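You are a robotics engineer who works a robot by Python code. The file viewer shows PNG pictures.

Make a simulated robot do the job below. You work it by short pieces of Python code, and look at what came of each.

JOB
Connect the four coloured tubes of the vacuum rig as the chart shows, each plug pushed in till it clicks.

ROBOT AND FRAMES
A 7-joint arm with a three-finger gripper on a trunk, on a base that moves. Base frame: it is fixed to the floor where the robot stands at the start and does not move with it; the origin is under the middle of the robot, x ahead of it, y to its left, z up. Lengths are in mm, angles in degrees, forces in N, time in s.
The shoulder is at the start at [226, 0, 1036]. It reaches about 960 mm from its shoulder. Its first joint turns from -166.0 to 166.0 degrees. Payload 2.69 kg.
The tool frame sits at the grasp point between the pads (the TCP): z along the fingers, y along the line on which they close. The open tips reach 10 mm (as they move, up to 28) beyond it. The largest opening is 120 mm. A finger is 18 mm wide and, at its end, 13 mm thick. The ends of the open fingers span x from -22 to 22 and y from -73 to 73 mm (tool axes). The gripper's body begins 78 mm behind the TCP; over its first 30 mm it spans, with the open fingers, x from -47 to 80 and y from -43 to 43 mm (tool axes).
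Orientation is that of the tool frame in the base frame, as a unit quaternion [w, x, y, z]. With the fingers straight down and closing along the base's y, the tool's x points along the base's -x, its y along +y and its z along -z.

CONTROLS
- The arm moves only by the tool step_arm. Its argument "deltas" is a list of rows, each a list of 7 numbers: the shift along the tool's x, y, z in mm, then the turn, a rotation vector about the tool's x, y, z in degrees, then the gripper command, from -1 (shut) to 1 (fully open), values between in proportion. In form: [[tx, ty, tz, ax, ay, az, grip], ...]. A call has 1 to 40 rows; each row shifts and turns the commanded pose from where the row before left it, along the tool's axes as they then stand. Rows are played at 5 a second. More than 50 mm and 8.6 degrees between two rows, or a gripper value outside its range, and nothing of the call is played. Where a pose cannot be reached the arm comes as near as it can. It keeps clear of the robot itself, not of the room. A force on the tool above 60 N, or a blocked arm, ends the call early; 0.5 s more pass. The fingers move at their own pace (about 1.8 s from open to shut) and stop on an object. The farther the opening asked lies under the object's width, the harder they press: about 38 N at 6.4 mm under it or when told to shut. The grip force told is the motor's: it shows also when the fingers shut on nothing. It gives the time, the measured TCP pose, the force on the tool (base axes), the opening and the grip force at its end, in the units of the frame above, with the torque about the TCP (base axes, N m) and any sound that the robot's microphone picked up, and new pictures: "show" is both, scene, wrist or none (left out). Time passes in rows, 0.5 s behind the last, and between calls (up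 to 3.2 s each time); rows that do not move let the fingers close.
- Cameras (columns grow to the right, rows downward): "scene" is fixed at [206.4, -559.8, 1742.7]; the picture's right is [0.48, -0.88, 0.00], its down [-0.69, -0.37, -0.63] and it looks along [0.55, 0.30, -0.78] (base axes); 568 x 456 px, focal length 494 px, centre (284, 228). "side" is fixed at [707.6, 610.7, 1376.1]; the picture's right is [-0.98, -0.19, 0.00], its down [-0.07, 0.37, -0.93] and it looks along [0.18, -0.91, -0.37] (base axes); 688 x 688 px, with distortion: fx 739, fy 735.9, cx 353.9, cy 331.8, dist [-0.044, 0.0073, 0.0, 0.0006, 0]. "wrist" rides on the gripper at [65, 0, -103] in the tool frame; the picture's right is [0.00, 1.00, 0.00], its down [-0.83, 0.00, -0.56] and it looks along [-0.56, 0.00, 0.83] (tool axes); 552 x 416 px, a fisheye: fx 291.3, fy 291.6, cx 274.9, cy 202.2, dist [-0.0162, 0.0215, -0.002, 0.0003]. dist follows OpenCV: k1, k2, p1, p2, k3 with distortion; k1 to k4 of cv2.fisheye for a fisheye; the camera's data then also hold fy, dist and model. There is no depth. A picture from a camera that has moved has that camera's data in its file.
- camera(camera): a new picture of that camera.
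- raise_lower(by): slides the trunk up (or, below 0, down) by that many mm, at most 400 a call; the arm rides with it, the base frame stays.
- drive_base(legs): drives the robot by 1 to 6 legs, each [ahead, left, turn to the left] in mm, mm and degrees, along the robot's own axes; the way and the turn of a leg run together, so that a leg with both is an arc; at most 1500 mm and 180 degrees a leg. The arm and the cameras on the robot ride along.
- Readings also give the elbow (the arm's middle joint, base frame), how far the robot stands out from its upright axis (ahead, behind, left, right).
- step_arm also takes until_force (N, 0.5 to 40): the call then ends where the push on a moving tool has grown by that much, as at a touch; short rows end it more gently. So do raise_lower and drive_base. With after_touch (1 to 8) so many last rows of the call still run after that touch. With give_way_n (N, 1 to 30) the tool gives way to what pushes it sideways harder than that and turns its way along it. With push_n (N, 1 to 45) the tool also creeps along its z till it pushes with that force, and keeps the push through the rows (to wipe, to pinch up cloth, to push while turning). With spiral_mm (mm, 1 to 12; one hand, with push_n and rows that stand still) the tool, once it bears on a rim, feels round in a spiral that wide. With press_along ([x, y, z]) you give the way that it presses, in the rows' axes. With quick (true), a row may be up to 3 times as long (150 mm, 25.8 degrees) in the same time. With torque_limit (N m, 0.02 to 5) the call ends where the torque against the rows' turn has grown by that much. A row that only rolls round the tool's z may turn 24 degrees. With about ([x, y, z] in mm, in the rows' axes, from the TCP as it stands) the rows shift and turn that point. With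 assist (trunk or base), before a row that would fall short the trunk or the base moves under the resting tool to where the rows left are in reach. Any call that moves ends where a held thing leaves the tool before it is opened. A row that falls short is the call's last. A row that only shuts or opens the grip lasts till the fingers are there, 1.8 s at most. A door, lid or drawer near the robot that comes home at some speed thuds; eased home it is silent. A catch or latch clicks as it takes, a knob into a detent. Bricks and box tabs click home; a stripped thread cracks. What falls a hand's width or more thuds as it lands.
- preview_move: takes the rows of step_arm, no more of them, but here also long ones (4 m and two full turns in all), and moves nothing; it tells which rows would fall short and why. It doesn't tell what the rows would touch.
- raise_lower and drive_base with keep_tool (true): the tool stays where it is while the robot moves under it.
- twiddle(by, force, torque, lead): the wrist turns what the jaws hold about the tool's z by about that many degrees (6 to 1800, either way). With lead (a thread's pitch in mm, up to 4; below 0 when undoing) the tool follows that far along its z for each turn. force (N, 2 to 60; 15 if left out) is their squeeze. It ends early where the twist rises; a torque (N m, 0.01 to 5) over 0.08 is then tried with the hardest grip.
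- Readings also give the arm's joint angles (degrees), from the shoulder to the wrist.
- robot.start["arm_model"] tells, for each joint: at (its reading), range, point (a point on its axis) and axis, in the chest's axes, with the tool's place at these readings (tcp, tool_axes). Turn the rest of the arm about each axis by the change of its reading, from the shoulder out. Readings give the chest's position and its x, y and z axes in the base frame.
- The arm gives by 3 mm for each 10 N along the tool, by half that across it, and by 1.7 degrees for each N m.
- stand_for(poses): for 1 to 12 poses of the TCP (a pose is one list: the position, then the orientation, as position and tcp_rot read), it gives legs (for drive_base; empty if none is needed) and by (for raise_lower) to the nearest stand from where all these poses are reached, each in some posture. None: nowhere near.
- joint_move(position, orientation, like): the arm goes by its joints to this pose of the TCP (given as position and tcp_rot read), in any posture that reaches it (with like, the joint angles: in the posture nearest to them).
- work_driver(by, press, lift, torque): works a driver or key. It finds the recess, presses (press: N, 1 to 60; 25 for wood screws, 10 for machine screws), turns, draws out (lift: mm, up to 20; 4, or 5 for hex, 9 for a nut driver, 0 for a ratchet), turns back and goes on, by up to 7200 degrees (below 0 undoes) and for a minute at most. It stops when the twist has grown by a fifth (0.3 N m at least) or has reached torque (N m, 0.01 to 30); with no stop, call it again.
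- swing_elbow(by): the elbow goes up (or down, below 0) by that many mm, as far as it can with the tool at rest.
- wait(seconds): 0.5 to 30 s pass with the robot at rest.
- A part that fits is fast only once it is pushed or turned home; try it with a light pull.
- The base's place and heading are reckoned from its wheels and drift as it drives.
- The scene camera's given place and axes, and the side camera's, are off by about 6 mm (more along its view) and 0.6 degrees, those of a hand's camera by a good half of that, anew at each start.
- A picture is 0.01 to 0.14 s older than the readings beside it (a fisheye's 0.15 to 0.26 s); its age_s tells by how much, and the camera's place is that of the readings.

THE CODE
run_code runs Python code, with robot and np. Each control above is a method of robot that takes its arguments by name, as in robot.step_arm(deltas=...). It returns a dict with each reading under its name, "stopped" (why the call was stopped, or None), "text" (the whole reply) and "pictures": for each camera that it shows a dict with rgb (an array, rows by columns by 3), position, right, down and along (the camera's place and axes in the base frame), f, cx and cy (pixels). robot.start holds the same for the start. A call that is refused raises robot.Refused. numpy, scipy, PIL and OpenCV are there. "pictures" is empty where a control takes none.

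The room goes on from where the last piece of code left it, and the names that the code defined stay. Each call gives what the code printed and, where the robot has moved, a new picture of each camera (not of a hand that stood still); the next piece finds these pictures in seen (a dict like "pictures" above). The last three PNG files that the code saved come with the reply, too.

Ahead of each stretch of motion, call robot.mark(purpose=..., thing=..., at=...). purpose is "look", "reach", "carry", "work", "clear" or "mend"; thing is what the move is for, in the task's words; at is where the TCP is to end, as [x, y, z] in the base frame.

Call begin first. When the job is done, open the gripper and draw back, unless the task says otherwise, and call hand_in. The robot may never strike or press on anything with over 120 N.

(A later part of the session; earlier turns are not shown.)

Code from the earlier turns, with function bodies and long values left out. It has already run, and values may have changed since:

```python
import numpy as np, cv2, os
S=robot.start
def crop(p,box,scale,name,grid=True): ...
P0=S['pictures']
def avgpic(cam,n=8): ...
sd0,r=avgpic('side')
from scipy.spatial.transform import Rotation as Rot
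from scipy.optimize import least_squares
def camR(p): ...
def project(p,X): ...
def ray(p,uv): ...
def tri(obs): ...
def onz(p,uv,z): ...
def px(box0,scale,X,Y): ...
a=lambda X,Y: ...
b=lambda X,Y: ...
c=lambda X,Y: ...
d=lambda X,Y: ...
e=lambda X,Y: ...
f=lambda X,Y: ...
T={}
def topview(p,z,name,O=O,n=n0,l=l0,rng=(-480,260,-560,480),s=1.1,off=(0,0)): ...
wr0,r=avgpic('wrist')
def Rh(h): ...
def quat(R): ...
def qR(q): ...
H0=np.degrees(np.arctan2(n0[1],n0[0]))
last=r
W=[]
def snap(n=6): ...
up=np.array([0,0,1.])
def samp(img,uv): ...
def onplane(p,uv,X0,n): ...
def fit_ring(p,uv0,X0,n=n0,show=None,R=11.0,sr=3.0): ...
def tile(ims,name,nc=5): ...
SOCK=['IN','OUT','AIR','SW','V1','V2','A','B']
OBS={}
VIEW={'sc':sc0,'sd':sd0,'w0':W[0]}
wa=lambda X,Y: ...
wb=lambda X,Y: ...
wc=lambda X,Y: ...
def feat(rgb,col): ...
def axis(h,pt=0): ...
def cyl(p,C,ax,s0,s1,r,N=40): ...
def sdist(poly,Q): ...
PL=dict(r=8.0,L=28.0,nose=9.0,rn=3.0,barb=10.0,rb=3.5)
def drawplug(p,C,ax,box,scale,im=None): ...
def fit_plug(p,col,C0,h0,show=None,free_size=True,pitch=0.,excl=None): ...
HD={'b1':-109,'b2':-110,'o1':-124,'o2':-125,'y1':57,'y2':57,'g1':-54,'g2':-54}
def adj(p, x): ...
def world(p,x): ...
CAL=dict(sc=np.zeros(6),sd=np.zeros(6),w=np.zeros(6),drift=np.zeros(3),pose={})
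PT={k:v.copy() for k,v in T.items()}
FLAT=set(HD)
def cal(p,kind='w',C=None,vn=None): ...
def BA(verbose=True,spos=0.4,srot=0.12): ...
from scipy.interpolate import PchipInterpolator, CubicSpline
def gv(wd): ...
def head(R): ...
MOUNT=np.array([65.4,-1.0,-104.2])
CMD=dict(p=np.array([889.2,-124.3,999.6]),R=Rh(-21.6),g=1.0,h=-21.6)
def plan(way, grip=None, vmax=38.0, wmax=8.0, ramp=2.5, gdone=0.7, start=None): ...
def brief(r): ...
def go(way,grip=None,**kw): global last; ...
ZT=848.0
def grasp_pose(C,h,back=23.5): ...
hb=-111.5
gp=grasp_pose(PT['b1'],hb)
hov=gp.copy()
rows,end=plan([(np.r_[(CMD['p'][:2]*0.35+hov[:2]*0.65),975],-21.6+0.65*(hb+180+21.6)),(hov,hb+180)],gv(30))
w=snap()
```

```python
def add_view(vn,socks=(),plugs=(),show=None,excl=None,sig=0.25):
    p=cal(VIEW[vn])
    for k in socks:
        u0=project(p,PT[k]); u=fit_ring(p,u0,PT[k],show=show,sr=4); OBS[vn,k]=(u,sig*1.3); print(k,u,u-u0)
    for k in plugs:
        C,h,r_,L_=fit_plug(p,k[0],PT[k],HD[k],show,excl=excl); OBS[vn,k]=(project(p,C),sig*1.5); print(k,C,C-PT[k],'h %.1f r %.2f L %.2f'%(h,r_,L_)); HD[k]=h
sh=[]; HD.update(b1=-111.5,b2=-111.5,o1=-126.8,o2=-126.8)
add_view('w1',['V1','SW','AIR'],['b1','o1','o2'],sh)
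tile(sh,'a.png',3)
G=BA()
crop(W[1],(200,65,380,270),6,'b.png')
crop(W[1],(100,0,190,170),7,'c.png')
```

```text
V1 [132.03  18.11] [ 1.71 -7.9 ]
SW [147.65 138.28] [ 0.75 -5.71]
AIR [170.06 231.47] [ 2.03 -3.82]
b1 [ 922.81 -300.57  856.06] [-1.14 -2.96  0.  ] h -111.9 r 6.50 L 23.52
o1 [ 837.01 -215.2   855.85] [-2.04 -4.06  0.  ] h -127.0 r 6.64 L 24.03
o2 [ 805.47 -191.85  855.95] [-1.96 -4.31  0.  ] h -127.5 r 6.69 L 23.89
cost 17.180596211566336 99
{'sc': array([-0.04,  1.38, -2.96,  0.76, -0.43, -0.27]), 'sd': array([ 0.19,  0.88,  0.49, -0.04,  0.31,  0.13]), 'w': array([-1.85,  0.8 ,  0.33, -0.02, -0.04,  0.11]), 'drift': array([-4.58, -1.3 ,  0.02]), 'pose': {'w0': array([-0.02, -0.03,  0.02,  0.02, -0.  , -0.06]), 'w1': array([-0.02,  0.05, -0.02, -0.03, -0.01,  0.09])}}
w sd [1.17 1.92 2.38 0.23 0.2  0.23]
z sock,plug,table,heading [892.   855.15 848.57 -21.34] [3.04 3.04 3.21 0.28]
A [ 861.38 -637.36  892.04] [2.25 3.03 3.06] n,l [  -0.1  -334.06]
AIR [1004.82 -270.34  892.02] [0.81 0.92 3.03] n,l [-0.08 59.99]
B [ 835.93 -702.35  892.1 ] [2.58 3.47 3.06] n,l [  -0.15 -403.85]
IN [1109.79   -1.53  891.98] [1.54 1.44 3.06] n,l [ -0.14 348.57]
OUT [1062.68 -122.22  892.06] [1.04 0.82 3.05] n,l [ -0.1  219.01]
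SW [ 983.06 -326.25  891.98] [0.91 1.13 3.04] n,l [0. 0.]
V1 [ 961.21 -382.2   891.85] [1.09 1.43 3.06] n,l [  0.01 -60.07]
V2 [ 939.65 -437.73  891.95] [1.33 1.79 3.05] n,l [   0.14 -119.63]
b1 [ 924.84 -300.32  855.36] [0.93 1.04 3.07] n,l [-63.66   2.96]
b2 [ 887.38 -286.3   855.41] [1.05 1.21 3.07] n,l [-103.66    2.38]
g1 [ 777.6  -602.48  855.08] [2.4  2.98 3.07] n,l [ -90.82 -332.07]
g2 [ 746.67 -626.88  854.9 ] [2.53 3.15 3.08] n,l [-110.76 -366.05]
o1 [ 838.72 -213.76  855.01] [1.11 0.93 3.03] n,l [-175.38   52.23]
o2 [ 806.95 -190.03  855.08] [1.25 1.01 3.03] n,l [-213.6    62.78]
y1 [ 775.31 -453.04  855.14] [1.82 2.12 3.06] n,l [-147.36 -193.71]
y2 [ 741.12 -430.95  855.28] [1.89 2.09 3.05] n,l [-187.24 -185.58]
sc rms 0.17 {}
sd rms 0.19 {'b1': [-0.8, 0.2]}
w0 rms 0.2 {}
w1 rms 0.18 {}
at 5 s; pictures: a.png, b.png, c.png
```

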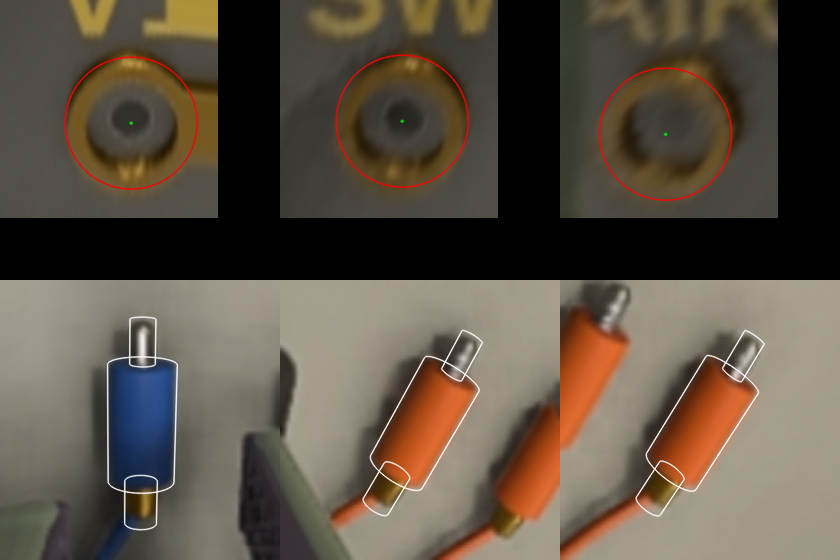

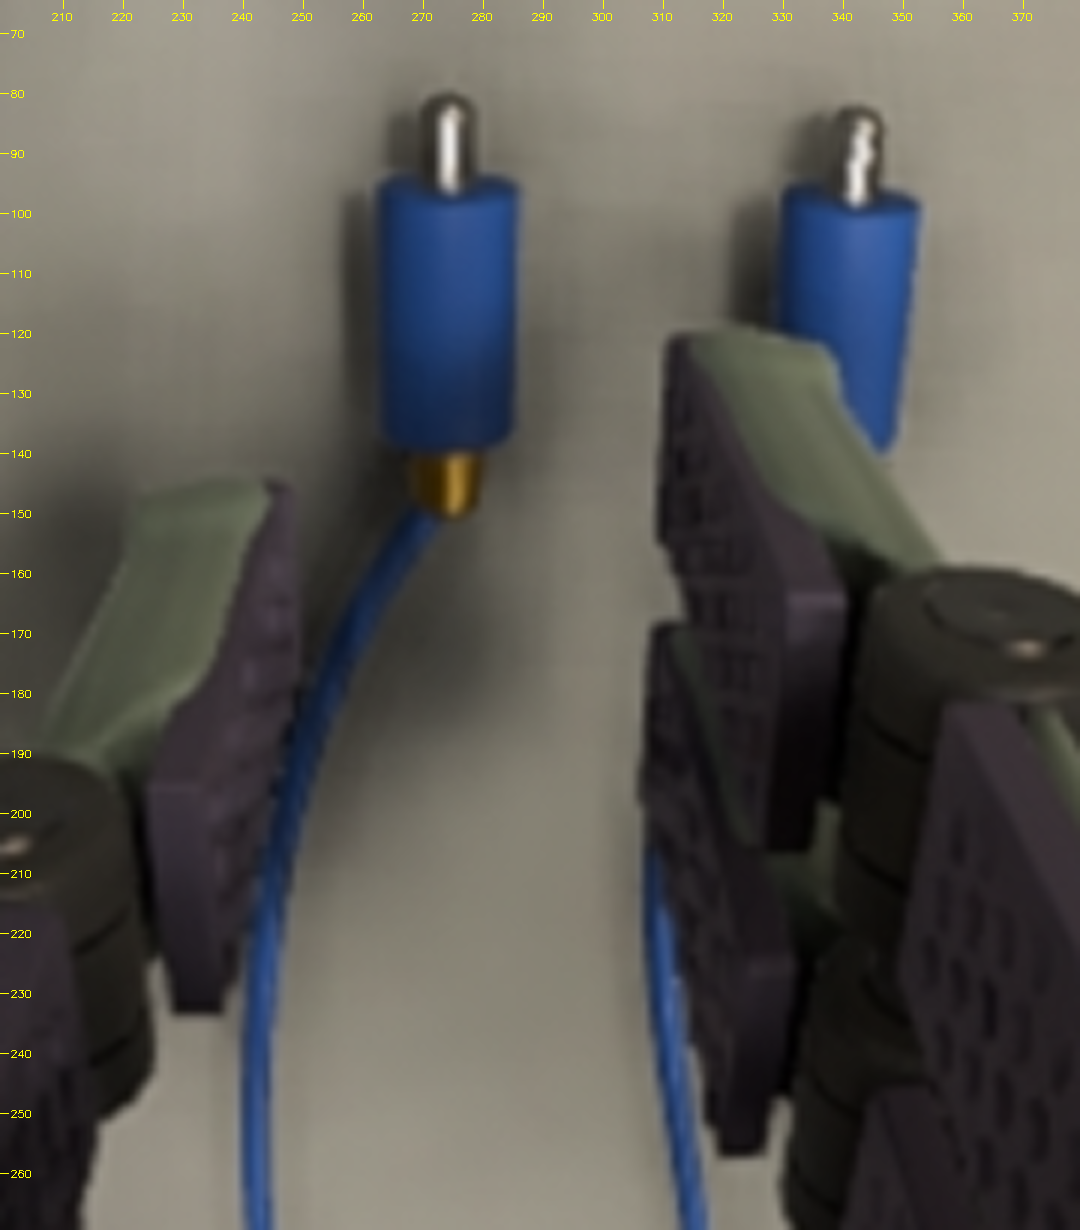

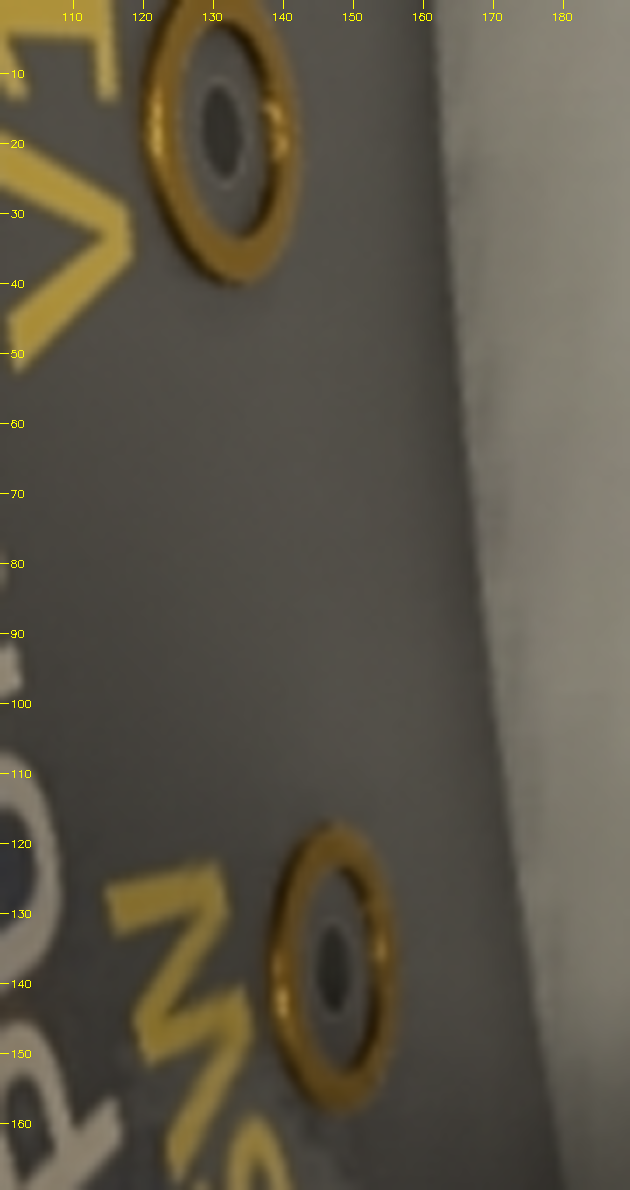

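```python
PL.update(r=6.5,L=24.0,nose=9.5,rn=2.5,barb=8.5,rb=3.2)
# given mount (mean of three readings)
Ms=[]
for p,pos,R in [(P0['wrist'],np.array(S['position']),qR(S['tcp_rot']))]+[(w_,w_['tcp'],w_['R']) for w_ in W]:
    Ms.append((R.T@(p['position']-pos),R.T@camR(p)))
    Rn=np.array([[0,1,0],[-0.8315,0,-0.5556],[-0.5556,0,0.8315]]).T
    print(Ms[-1][0],np.degrees(Rot.from_matrix(Ms[-1][1]@Rn.T).as_rotvec()))
def toolcam(rgb=None):
    p=dict(W[0]); p['position']=np.mean([m[0] for m in Ms],0); M=Rot.from_matrix([m[1] for m in Ms]).mean().as_matrix()
    p['right'],p['down'],p['along']=M.T
    if rgb is not None: p['rgb']=rgb
    return adj(p,CAL['w'])
tc=toolcam(); print(tc['position'])
q=lambda X,Y:px((200,65),6,X,Y)
for nm,u in [('f1 tip front',q(668,336)),('f1 tip rear',q(657,540)),('f2 tip front',q(654,624)),('f2 tip rear',q(639,800)),('th tip front',q(290,484)),('th tip rear',q(302,680))]:
    print(nm,[onplane(tc,u,np.array([0,0,z]),up) for z in (24,28)])
for nm,u in [('f1 root front',q(790,594)),('f1 root rear',q(765,853)),('f2 root front',q(753,957)),('f2 root rear',q(718,1156)),('th root front',q(197,785)),('th root rear',q(222,1013))]:
    print(nm,[onplane(tc,u,np.array([0,0,z]),up) for z in (-14,-10)])
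```

```text
[  65.21   -1.29 -103.67] [ 0.18 -0.12 -0.19]
[  65.93   -0.78 -105.  ] [-0.05  0.06 -0.27]
[  65.44    0.46 -102.25] [ 0.07 -0.23 -0.4 ]
[  64.66   -2.38 -103.81]
f1 tip front [array([23.9 , 14.09, 24.  ]), array([22.63, 14.6 , 28.  ])]
f1 tip rear [array([ 6.62, 14.15, 24.  ]), array([ 4.81, 14.67, 28.  ])]
f2 tip front [array([-1.  , 14.35, 24.  ]), array([-3.05, 14.87, 28.  ])]
f2 tip rear [array([-18.29,  14.11,  24.  ]), array([-20.89,  14.63,  28.  ])]
th tip front [array([ 11.37, -15.14,  24.  ]), array([  9.7 , -15.54,  28.  ])]
th tip rear [array([ -6.41, -14.86,  24.  ]), array([ -8.64, -15.25,  28.  ])]
f1 root front [array([ 20.62,  17.22, -14.  ]), array([ 18.65,  18.09, -10.  ])]
f1 root rear [array([  2.42,  17.51, -14.  ]), array([ -0.35,  18.4 , -10.  ])]
f2 root front [array([ -5.93,  17.61, -14.  ]), array([ -9.07,  18.5 , -10.  ])]
f2 root rear [array([-24.32,  17.09, -14.  ]), array([-28.29,  17.96, -10.  ])]
th root front [array([  7.38, -17.95, -14.  ]), array([  4.83, -18.64, -10.  ])]
th root rear [array([-10.81, -17.75, -14.  ]), array([-14.17, -18.43, -10.  ])]
at 5 s; pictures: none, as the robot has not moved
```

```python
sd1,_=avgpic('side',6); sc1,_=avgpic('scene',6)
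crop(sd0,(540,430,688,688),4.5,'a.png')
crop(sd1,(260,260,380,450),6,'b.png')
crop(wr0,(380,120,552,345),5,'c.png')
```

```text
at 5 s; pictures: a.png, b.png, c.png
```

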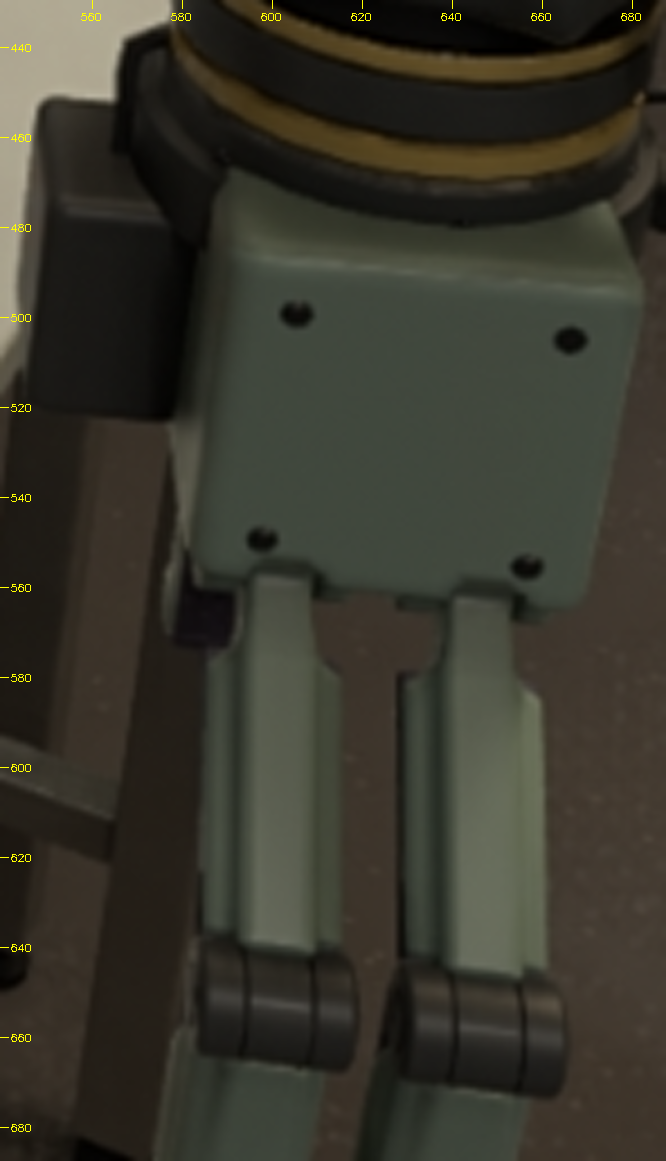

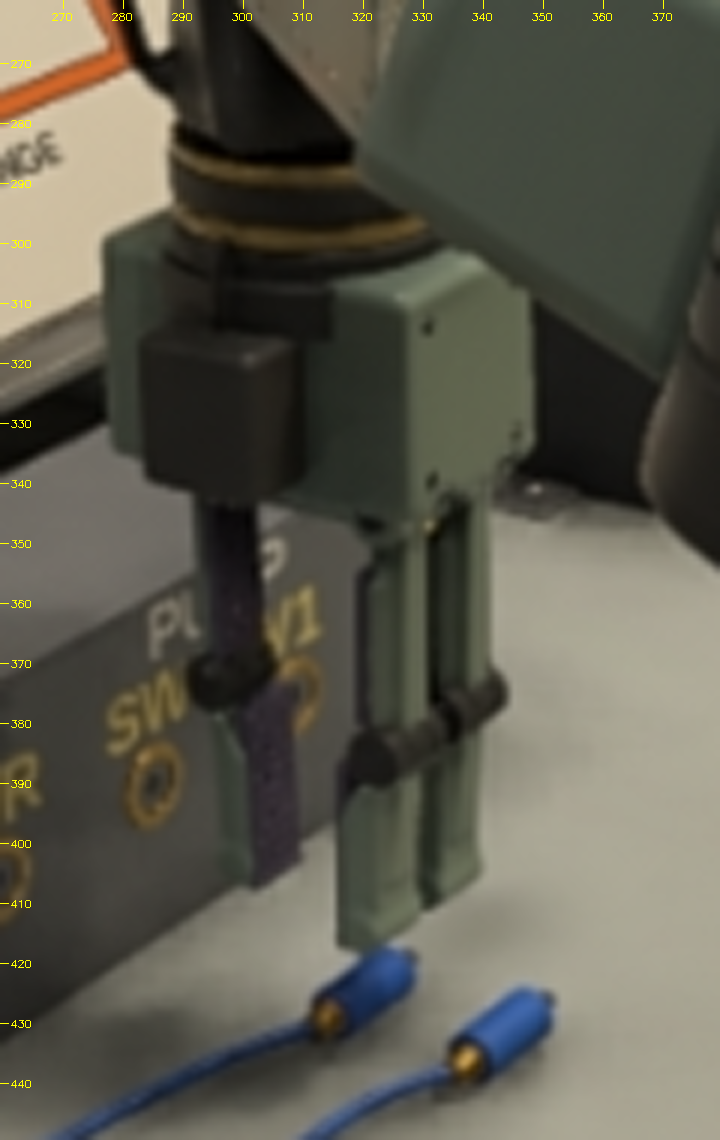

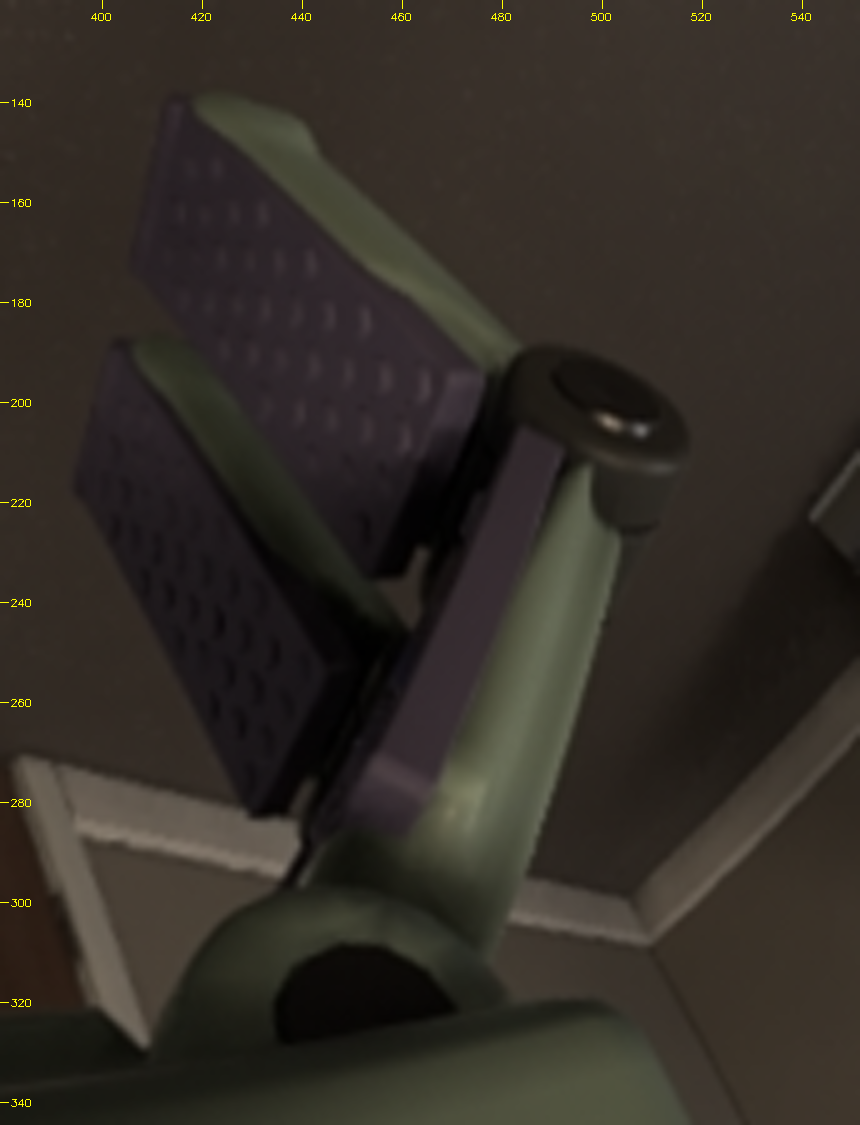

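```python
def Rht(h,t): return Rh(h)@Rot.from_euler('y',t,degrees=True).as_matrix()
CMD['t']=0.
def plan(way,grip=None,vmax=38.,wmax=8.0,ramp=2.5,gdone=0.7,start=None):
    s0=start or CMD
    Pw=np.array([np.r_[s0['p'],s0['h'],s0['t']]]+[np.r_[w_[0],w_[1],w_[2] if len(w_)>2 else s0['t']] for w_ in way])
    sl=lambda Q:np.maximum(np.linalg.norm(np.diff(Q[:,:3],axis=0),axis=1)/vmax,np.linalg.norm(np.diff(Q[:,3:],axis=0),axis=1)/wmax)
    t=np.r_[0,np.cumsum(np.maximum(sl(Pw),1e-3))]; sp=PchipInterpolator(t,Pw)
    tt=np.linspace(0,t[-1],400); s=np.r_[0,np.cumsum(sl(sp(tt))+1e-9)]
    N=1
    while True:
        k=np.arange(N)+0.5; v=np.minimum(1,np.minimum(k,N-k)/ramp)
        if v.sum()>=s[-1]: break
        N+=1
    Qs=sp(np.interp(np.cumsum(v)/v.sum()*s[-1],s,tt))
    rows=[]; p=s0['p']; R=s0['R']; g1=s0['g'] if grip is None else grip
    for i,q in enumerate(Qs):
        R2=Rht(q[3],q[4]); g=g1 if gdone==0 else s0['g']+(g1-s0['g'])*min(1,(i+1)/(N*gdone))
        rows.append([float(x) for x in np.r_[R.T@(q[:3]-p),np.degrees(Rot.from_matrix(R.T@R2).as_rotvec()),g]]); p=q[:3]; R=R2
    return rows,dict(p=p.copy(),R=R,g=g1,h=float(Qs[-1,3]),t=float(Qs[-1,4]))
# given mount, as a nominal value
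MP=np.mean([m[0] for m in Ms],0); MR=Rot.from_matrix([m[1] for m in Ms]).mean().as_matrix()
def fuse(w,r,cmd):
    # mean of reading, camera place and command -> TCP pose; the picture gets that pose
    Rc=camR(w)@MR.T; Rr=qR(r['tcp_rot'])
    R=Rot.from_matrix([Rc,Rr,cmd['R']]).mean().as_matrix()
    pc=w['position']-R@MP
    p=(pc+np.array(r['position'])+cmd['p'])/3
    return p,R
def setpose(w,p,R):
    w['raw']=w.get('raw',{k:w[k] for k in('position','right','down','along')})
    w['position']=p+R@MP; w['right'],w['down'],w['along']=(R@MR).T; w['P']=p; w['RR']=R
cm0=dict(p=np.array([889.2,-124.3,999.6]),R=Rh(-21.6))
setpose(W[0],*fuse(W[0],dict(position=W[0]['tcp'],tcp_rot=quat(W[0]['R'])),cm0))
setpose(W[1],*fuse(W[1],last,CMD))
def snap(n=6):
    p,r=avgpic('wrist',n); p['tcp']=np.array(last['position'],float); p['R']=qR(last['tcp_rot']); p['cmd']=dict(CMD)
    print('cam-cmd',p['position']-CMD['R']@MP-CMD['p'],np.degrees(Rot.from_matrix(camR(p)@MR.T@CMD['R'].T).as_rotvec()),'read-cmd',p['tcp']-CMD['p'],np.degrees(Rot.from_matrix(p['R']@CMD['R'].T).as_rotvec()))
    setpose(p,*fuse(p,last,CMD)); W.append(p); VIEW['w%d'%(len(W)-1)]=p; return p
def toolcam(rgb=None):
    p=dict(W[0]); p['position']=MP.copy(); p['right'],p['down'],p['along']=MR.T
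    if rgb is not None: p['rgb']=rgb
    return adj(p,CAL['w'])
sh=[]
add_view('w1',[],['b1','o1','o2'],sh); add_view('w0',[],['o1','o2'],sh)
G=BA(); tile(sh,'a.png',3)
tc=toolcam(); print(tc['position'])
FING=[('f1 tip front',q(668,336)),('f1 tip rear',q(657,540)),('f2 tip front',q(654,624)),('f2 tip rear',q(639,800)),('th tip front',q(290,484)),('th tip rear',q(302,680))]
for nm,u in FING: print(nm,[onplane(tc,u,np.array([0,0,z]),up) for z in (27,29.5)])
C,h,r_,L_=fit_plug(cal(W[1],vn='w1'),'b',PT['b1'],HD['b1']); print(C,h,r_,L_,W[1]['RR'].T@(C-W[1]['P']))
```

```text
b1 [ 925.53 -300.96  855.36] [ 0.69 -0.64  0.  ] h -112.1 r 6.53 L 23.66
o1 [ 839.14 -214.59  855.01] [ 0.42 -0.83  0.  ] h -127.2 r 6.67 L 24.19
o2 [ 807.37 -190.98  855.08] [ 0.42 -0.95  0.  ] h -127.6 r 6.72 L 24.05
o1 [ 839.36 -213.87  855.01] [ 0.64 -0.11  0.  ] h -126.9 r 6.78 L 24.55
o2 [ 807.64 -190.14  855.08] [ 0.68 -0.11  0.  ] h -127.0 r 6.74 L 24.30
cost 17.273634093614437 99
{'sc': array([-0.1 ,  0.83, -1.58,  0.74, -0.43, -0.25]), 'sd': array([ 0.39,  1.08,  2.58, -0.01,  0.32,  0.16]), 'w': array([-2.13,  1.2 ,  0.58, -0.06, -0.01,  0.14]), 'drift': array([-3.23, -1.54,  0.02]), 'pose': {'w0': array([-0.03,  0.03, -0.05,  0.  ,  0.  , -0.06]), 'w1': array([-0.01,  0.  ,  0.06, -0.01, -0.  ,  0.09])}}
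w sd [1.19 2.   2.42 0.23 0.2  0.24]
z sock,plug,table,heading [892.61 855.8  849.28 -21.35] [3.15 3.15 3.32 0.29]
A [ 862.27 -637.04  892.65] [2.3  3.03 3.16] n,l [  -0.11 -333.43]
AIR [1005.5  -270.71  892.65] [0.81 0.92 3.13] n,l [-0.08 59.9 ]
B [ 836.86 -701.9   892.71] [2.63 3.47 3.16] n,l [  -0.16 -403.09]
IN [1110.28   -2.52  892.58] [1.55 1.46 3.16] n,l [ -0.15 347.83]
OUT [1063.23 -122.94  892.64] [1.05 0.83 3.16] n,l [ -0.12 218.55]
SW [ 983.77 -326.53  892.6 ] [0.92 1.13 3.14] n,l [0. 0.]
V1 [ 961.91 -382.42  892.45] [1.11 1.43 3.16] n,l [ -0.01 -60.01]
V2 [ 940.42 -437.79  892.55] [1.35 1.79 3.15] n,l [   0.13 -119.41]
b1 [ 925.67 -300.6   856.03] [0.94 1.04 3.17] n,l [-63.55   3.  ]
b2 [ 888.32 -286.62  856.06] [1.06 1.21 3.17] n,l [-103.43    2.42]
g1 [ 778.68 -602.2   855.73] [2.44 2.99 3.18] n,l [ -90.64 -331.42]
g2 [ 747.81 -626.54  855.55] [2.58 3.16 3.19] n,l [-110.53 -365.33]
o1 [ 839.79 -214.15  855.65] [1.12 0.94 3.14] n,l [-175.02   52.25]
o2 [ 808.14 -190.47  855.72] [1.27 1.03 3.14] n,l [-213.12   62.78]
y1 [ 776.45 -453.01  855.78] [1.84 2.13 3.16] n,l [-147.04 -193.28]
y2 [ 742.34 -430.94  855.92] [1.92 2.1  3.15] n,l [-186.84 -185.15]
sc rms 0.17 {}
sd rms 0.19 {'b1': [-0.8, 0.2]}
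w0 rms 0.2 {}
w1 rms 0.16 {}
[  64.2    -2.66 -103.83]
f1 tip front [array([22.36, 14.29, 27.  ]), array([21.56, 14.62, 29.5 ])]
f1 tip rear [array([ 4.66, 14.35, 27.  ]), array([ 3.53, 14.68, 29.5 ])]
f2 tip front [array([-3.14, 14.56, 27.  ]), array([-4.43, 14.88, 29.5 ])]
f2 tip rear [array([-20.86,  14.32,  27.  ]), array([-22.49,  14.64,  29.5 ])]
th tip front [array([  9.54, -15.63,  27.  ]), array([  8.5 , -15.88,  29.5 ])]
th tip rear [array([ -8.67, -15.35,  27.  ]), array([-10.07, -15.59,  29.5 ])]
[ 925.8  -300.57  856.03] -112.15220346011527 6.505090812344291 23.565369427772133 [12.97 -2.91 62.23]
at 5 s; pictures: a.png
```

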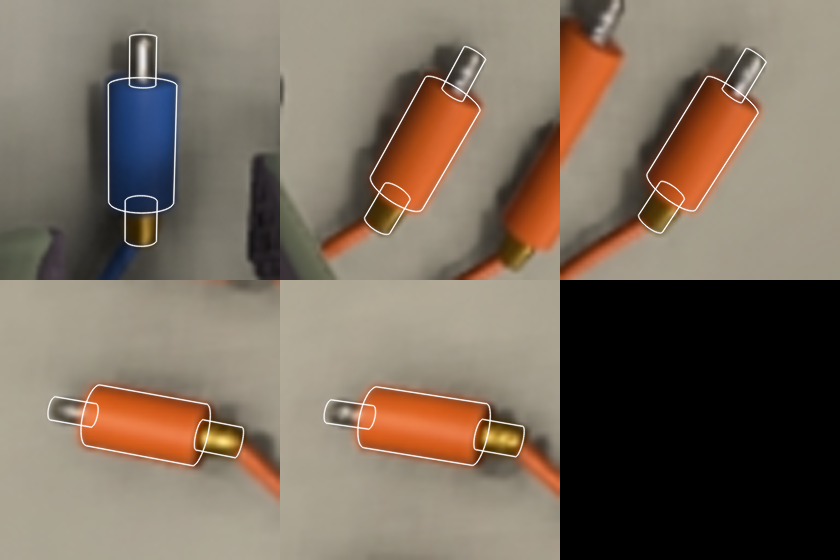

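```python
GIN=np.array([11.5,-0.55,24.0]); TILT=2.0
def grasp_target(C,h,w):
    hh=h+180
    while hh-CMD['h']>180: hh-=360
    while hh-CMD['h']<-180: hh+=360
    return C-Rht(hh,TILT)@GIN+(CMD['p']-w['P']),hh+(CMD['h']-head(w['RR'])+180)%360-180
tg,hh=grasp_target(C,h,W[1]); print(tg,hh)
mid=tg+[0,0,14]
r=go([(mid,hh,TILT),(tg,hh,TILT)],vmax=8,ramp=1.5,until_force=4)
w=snap()
crop(w,(190,60,380,270),5,'a.png')
```

```text
[ 929.66 -289.37  879.36] 67.8771745098997
stopped: None | t 7.5 pos [930.8, -288.9, 880.2] head 67.98 tilt [-0.78 -1.91] F [-0.2, 0.1, 1.4] M [0.0, 0.0, -0.02] open 29.5 grip 0.1 q [-60.9, 106.5, 91.0, 105.0, 72.9, 83.4, 47.4] elbow [748.9, 29.9, 1139.3] chest [367.0, -125.6, 1036.8]
{"joints allow a turn about the tool's z of": [120.0, -220.0]}
rows 7 reading-cmd [1.14 0.47 0.84]
cam-cmd [-0.86  3.08  1.17] [-0.2  -0.02  0.07] read-cmd [1.14 0.47 0.84] [-0.06  0.03  0.11]
at 8 s; pictures: scene, wrist, side, a.png
```

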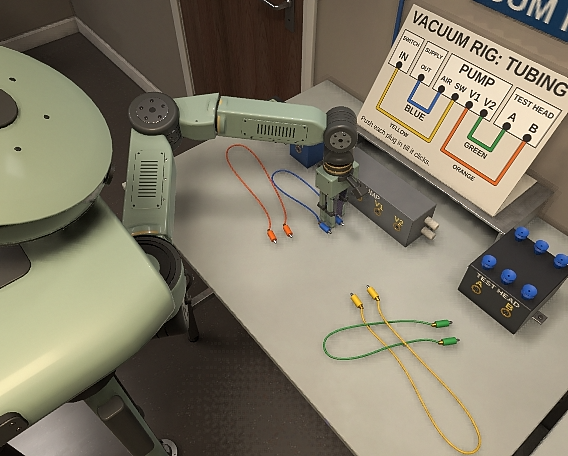

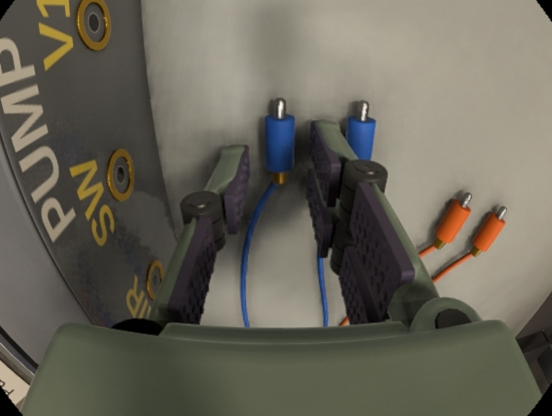

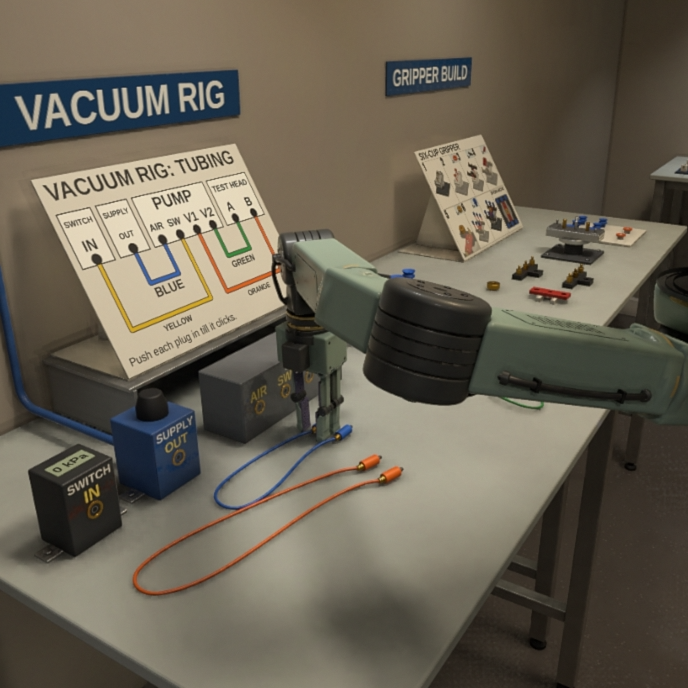

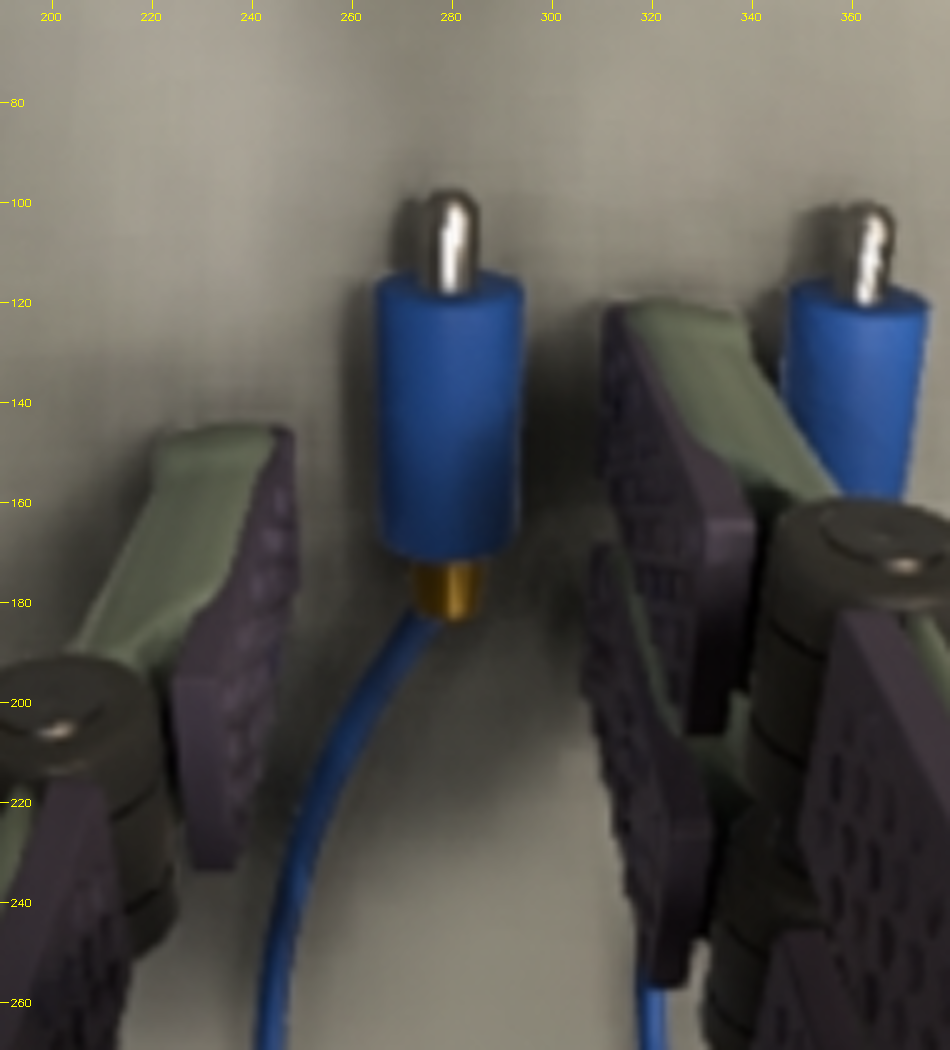

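```python
W[0]['cmd']=dict(cm0); W[1]['cmd']=dict(p=hov.copy(),R=Rh(hb+180))
def refuse():
    # command offset from the mean of the readings; each picture: command mostly, reading a little
    global OFF
    ws=[w_ for w_ in W if w_.get('epoch',0)==0]
    OFF=np.mean([w_['tcp']-w_['cmd']['p'] for w_ in ws],0)
    for w_ in ws:
        p=0.65*(w_['cmd']['p']+OFF)+0.35*w_['tcp']
        R=Rot.from_matrix([w_['cmd']['R'],w_['R']]).mean([0.7,0.3]).as_matrix(); setpose(w_,p,R)
refuse(); print(OFF)
sh=[]
add_view('w2',['V1','SW'],['b1','o1','o2'],sh); tile(sh,'a.png',3)
G=BA()
tc=toolcam(); print(tc['position'])
for nm,u in FING: print(nm,[onplane(tc,u,np.array([0,0,z]),up) for z in (27,29.5)])
C,h,r_,L_=fit_plug(cal(W[2],vn='w2'),'b',PT['b1'],HD['b1']); print(C,h,r_,L_,W[2]['RR'].T@(C-W[2]['P']))
```

```text
[0.78 0.24 0.41]
V1 [94.59 21.55] [0.9  1.18]
SW [121.51 174.64] [ 0.81 -0.73]
b1 [ 926.28 -300.8   856.03] [ 0.61 -0.19  0.  ] h -112.4 r 6.54 L 22.85
o1 [ 841.07 -215.22  855.65] [ 1.29 -1.07  0.  ] h -127.1 r 6.66 L 23.70
o2 [ 809.68 -191.58  855.72] [ 1.54 -1.11  0.  ] h -128.1 r 6.66 L 24.04
cost 20.20701469874506 109
{'sc': array([ 0.48,  1.37, -6.61,  0.73, -0.42, -0.25]), 'sd': array([-0.17,  1.49, -1.56, -0.01,  0.32,  0.16]), 'w': array([-2.01,  0.49,  0.24,  0.02,  0.01,  0.15]), 'drift': array([-4.17, -1.08,  0.02]), 'pose': {'w0': array([-0.02,  0.01, -0.03,  0.01,  0.01, -0.05]), 'w1': array([ 0.03, -0.16,  0.72,  0.  ,  0.  ,  0.13]), 'w2': array([-0.04,  0.15, -0.5 , -0.01, -0.01, -0.02])}}
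w sd [1.16 1.84 2.4  0.22 0.19 0.24]
z sock,plug,table,heading [891.15 854.14 847.56 -21.34] [2.94 2.93 3.08 0.29]
A [ 862.2  -639.42  891.19] [2.28 2.88 2.95] n,l [  -0.1 -335.3]
AIR [1006.18 -270.96  891.22] [0.77 0.89 2.93] n,l [-0.06 60.3 ]
B [ 836.65 -704.66  891.25] [2.61 3.3  2.95] n,l [  -0.15 -405.36]
IN [1111.46   -1.31  891.12] [1.5  1.44 2.95] n,l [ -0.12 349.77]
OUT [1064.17 -122.39  891.19] [0.99 0.84 2.95] n,l [ -0.11 219.78]
SW [ 984.3  -327.15  891.1 ] [0.89 1.08 2.93] n,l [0. 0.]
V1 [ 962.38 -383.46  890.99] [1.08 1.34 2.95] n,l [  0.08 -60.43]
V2 [ 940.74 -439.03  891.1 ] [1.33 1.7  2.95] n,l [   0.14 -120.06]
b1 [ 925.98 -301.06  854.37] [0.89 0.98 2.95] n,l [-63.81   3.07]
b2 [ 888.33 -287.02  854.41] [1.02 1.18 2.95] n,l [-103.99    2.46]
g1 [ 778.14 -604.39  854.07] [2.41 2.85 2.96] n,l [ -91.14 -333.25]
g2 [ 747.1  -628.87  853.89] [2.54 3.01 2.97] n,l [-111.14 -367.35]
o1 [ 839.5  -214.15  853.98] [1.06 0.93 2.92] n,l [-175.99   52.57]
o2 [ 807.68 -190.3   854.08] [1.2  1.02 2.92] n,l [-214.31   63.2 ]
y1 [ 775.86 -454.34  854.12] [1.8  2.04 2.94] n,l [-147.86 -194.32]
y2 [ 741.57 -432.15  854.26] [1.87 2.02 2.94] n,l [-187.88 -186.13]
sc rms 0.17 {}
sd rms 0.19 {'b1': [-0.8, 0.2]}
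w0 rms 0.2 {}
w1 rms 0.19 {}
w2 rms 0.07 {}
[  64.97   -2.55 -103.72]
f1 tip front [array([23.37, 14.43, 27.  ]), array([22.58, 14.76, 29.5 ])]
f1 tip rear [array([ 5.7 , 14.49, 27.  ]), array([ 4.57, 14.82, 29.5 ])]
f2 tip front [array([-2.09, 14.69, 27.  ]), array([-3.37, 15.02, 29.5 ])]
f2 tip rear [array([-19.76,  14.45,  27.  ]), array([-21.38,  14.78,  29.5 ])]
th tip front [array([ 10.58, -15.45,  27.  ]), array([  9.54, -15.7 ,  29.5 ])]
th tip rear [array([ -7.6 , -15.17,  27.  ]), array([ -8.99, -15.41,  29.5 ])]
[ 926.05 -301.05  854.37] -112.43013129456804 6.632928589322913 23.1646369797251 [11.91 -0.33 25.99]
at 8 s; pictures: a.png
```

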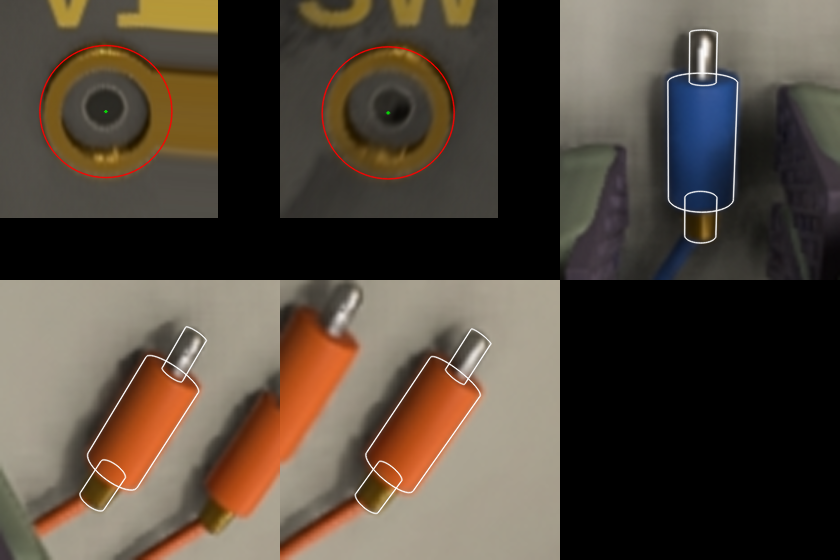

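```python
r=go([(CMD['p']+[0,0,-1.0],CMD['h'],TILT)],-1.0,gdone=0,vmax=0.5,ramp=1)
w=snap()
crop(w,(190,60,380,270),5,'a.png')
```

```text
stopped: None | t 9.1 pos [930.5, -289.1, 880.6] head 67.98 tilt [-0.69 -1.85] F [-0.7, 1.1, 1.4] M [0.02, -0.03, 0.0] open 13.8 grip 37.3 q [-60.9, 106.5, 91.0, 105.2, 73.0, 83.3, 47.2] elbow [748.9, 29.9, 1139.3] chest [366.9, -125.5, 1036.8]
{"joints allow a turn about the tool's z of": [120.0, -220.0]}
rows 4 reading-cmd [0.84 0.27 2.24]
cam-cmd [-0.16  0.28 -0.03] [-0.2  -0.08  0.12] read-cmd [0.84 0.27 2.24] [ 0.01 -0.06  0.11]
at 9 s; pictures: scene, wrist, side, a.png
```

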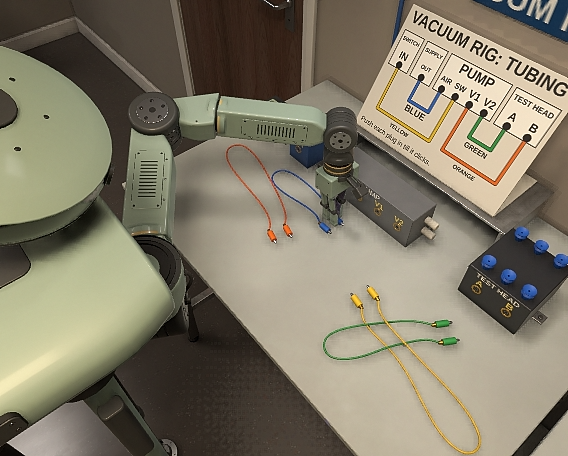

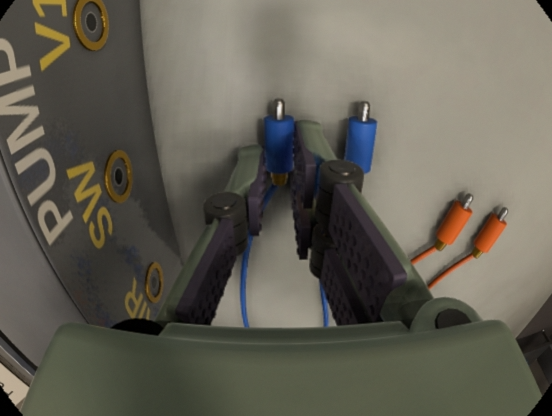

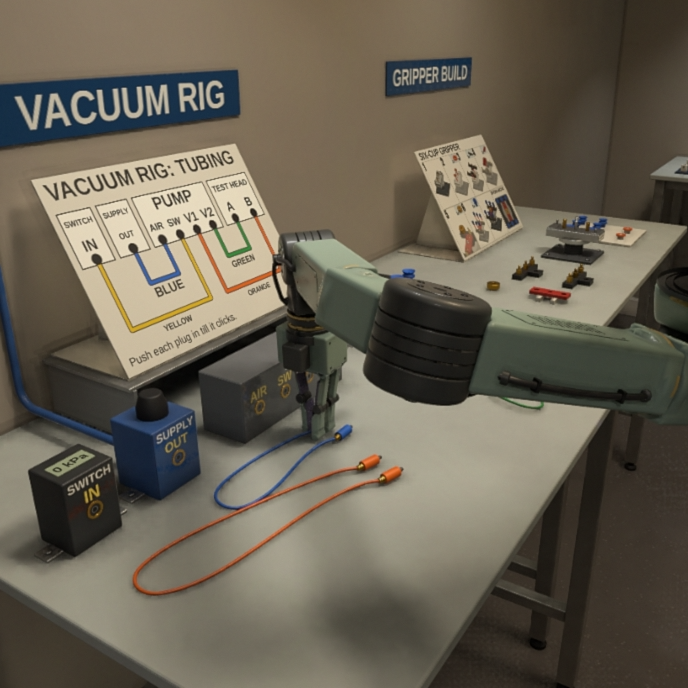

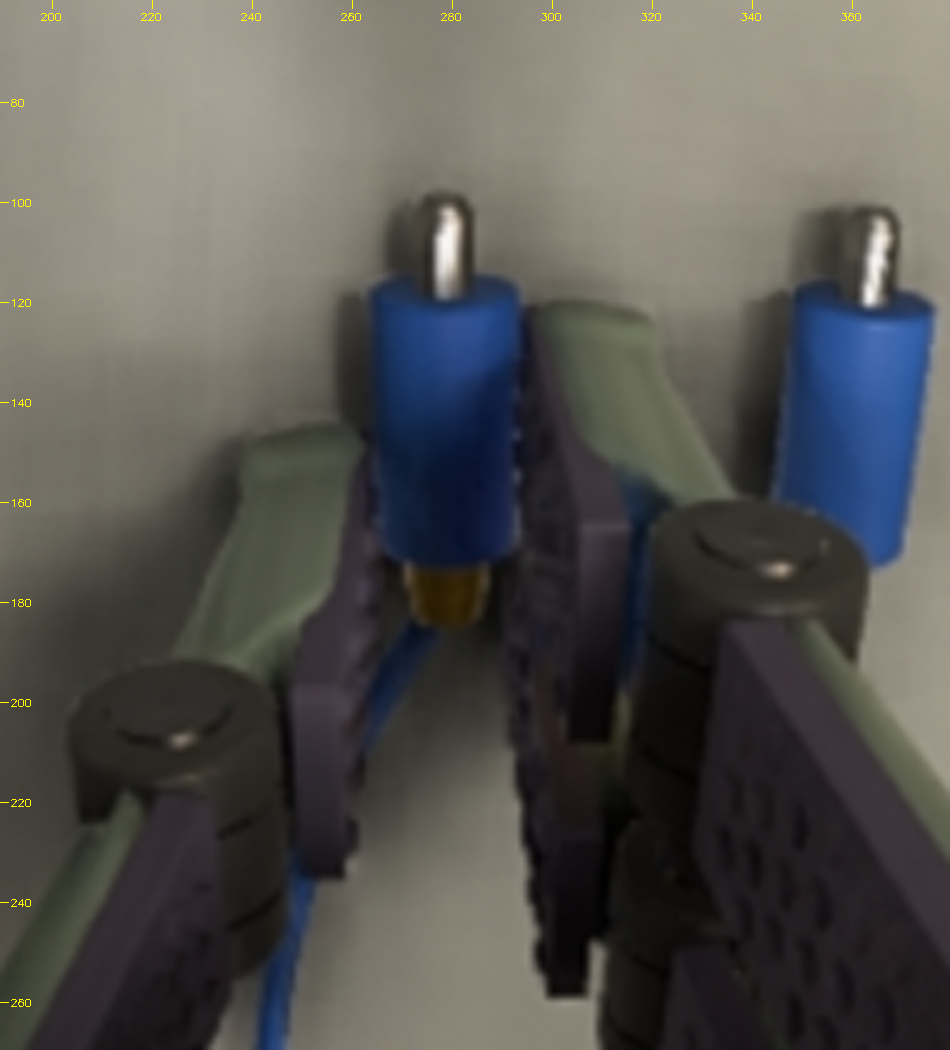

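```python
refuse()
NH=G[3]; nF=axis(NH); lF=axis(NH+90)
def fit_inhand(w,col,z0,show=None,tilt=TILT):
    # plug in a frame where the tool stands at the origin, nose along +x, z up
    R=Rht(180,tilt); p=toolcam(w['rgb']); q_=dict(p); q_['position']=R@p['position']
    for k in('right','down','along'): q_[k]=R@p[k]
    C,h,r_,L_=fit_plug(q_,col,R@np.array([11.9,-0.5,z0]),0.,show)
    return C,h,r_,L_,q_
sh=[]
for w_,z in ((W[2],26.0),(W[3],25.3)): print(fit_inhand(w_,'b',z,sh)[:4])
Cin,hin,_,_,_=fit_inhand(W[3],'b',25.3)
def socket_pose(k,gap,Cin,hin,dl=0,dz=0):
    # command for the nose tip gap mm before the socket's face
    hh=NH+180-hin; Rz=Rot.from_euler('z',hh-180,degrees=True).as_matrix()
    tip=Rz@(Cin+axis(hin)*(PL['L']/2+PL['nose']))
    return PT[k]-nF*gap+lF*dl+up*dz-tip-OFF,hh
pre,hh=socket_pose('OUT',7,Cin,hin); fin,_=socket_pose('OUT',-9.5,Cin,hin); print(pre,hh,fin)
def NL(n,l,z): 
    p=PT['SW']+nF*n+lF*l; p[2]=z; return p
def nl(p): return np.array([(p-PT['SW'])@nF,(p-PT['SW'])@lF,p[2]])
h0=CMD['h']; s_=nl(CMD['p']); e_=nl(pre); print(s_,e_)
way=[(NL(s_[0]-3,s_[1]+2,s_[2]+30),h0+3,TILT),(NL(-85,s_[1]+70,s_[2]+68),h0+35,TILT),(NL(-80,e_[1]-25,e_[2]+15),hh-12,TILT),(NL(e_[0]-14,e_[1]-1,e_[2]+1),hh,TILT),(pre,hh,TILT)]
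rows,end=plan(way,vmax=26); print(len(rows),robot.preview_move(deltas=rows)['text'])
robot.mark(purpose='carry',thing='blue tube plug to SUPPLY OUT',at=[float(v) for v in pre])
r=go(way,vmax=26)
w=snap(); print(fit_inhand(w,'b',25.3,sh)[:4]); tile(sh,'a.png',3)
sd2,_=avgpic('side',6); crop(sd2,(120,380,260,520),8,'b.png')
crop(w,(120,0,440,240),3.5,'c.png')
```

```text
(array([ 12.88,   0.26, -25.57]), np.float64(-0.351473384646547), np.float64(6.609675422728652), np.float64(23.094603953731923))
(array([ 12.46,   0.44, -24.87]), np.float64(0.10694771169354274), np.float64(6.651392893958158), np.float64(22.866253962200496))
[1025.08 -108.12  915.19] 158.55403365578596 [1040.44 -114.13  915.19]
[-64.64  15.31 878.36] [-41.72 218.85 915.19]
16 every row is in reach
stopped: None | t 12.8 pos [1025.2, -109.5, 915.8] head 158.66 tilt [ 1.85 -0.7 ] F [-0.5, 0.0, 0.0] M [-0.03, -0.02, -0.01] open 13.8 grip 38.3 q [-71.7, 107.8, 92.0, 86.8, 72.7, 87.2, -14.7] elbow [706.8, 77.6, 1143.3] chest [366.9, -125.5, 1036.5]
{"joints allow a turn about the tool's z of": [180.0, -160.0]}
rows 16 reading-cmd [ 0.12 -1.38  0.61]
cam-cmd [-0.96 -0.46 -0.86] [ 0.05 -0.07 -0.01] read-cmd [ 0.12 -1.38  0.61] [0.03 0.01 0.11]
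(array([ 12.78,   0.57, -24.87]), np.float64(-0.11869820397349928), np.float64(6.639773932623447), np.float64(22.508360350493966))
at 13 s; pictures: scene, wrist, side, a.png, b.png, c.png
```

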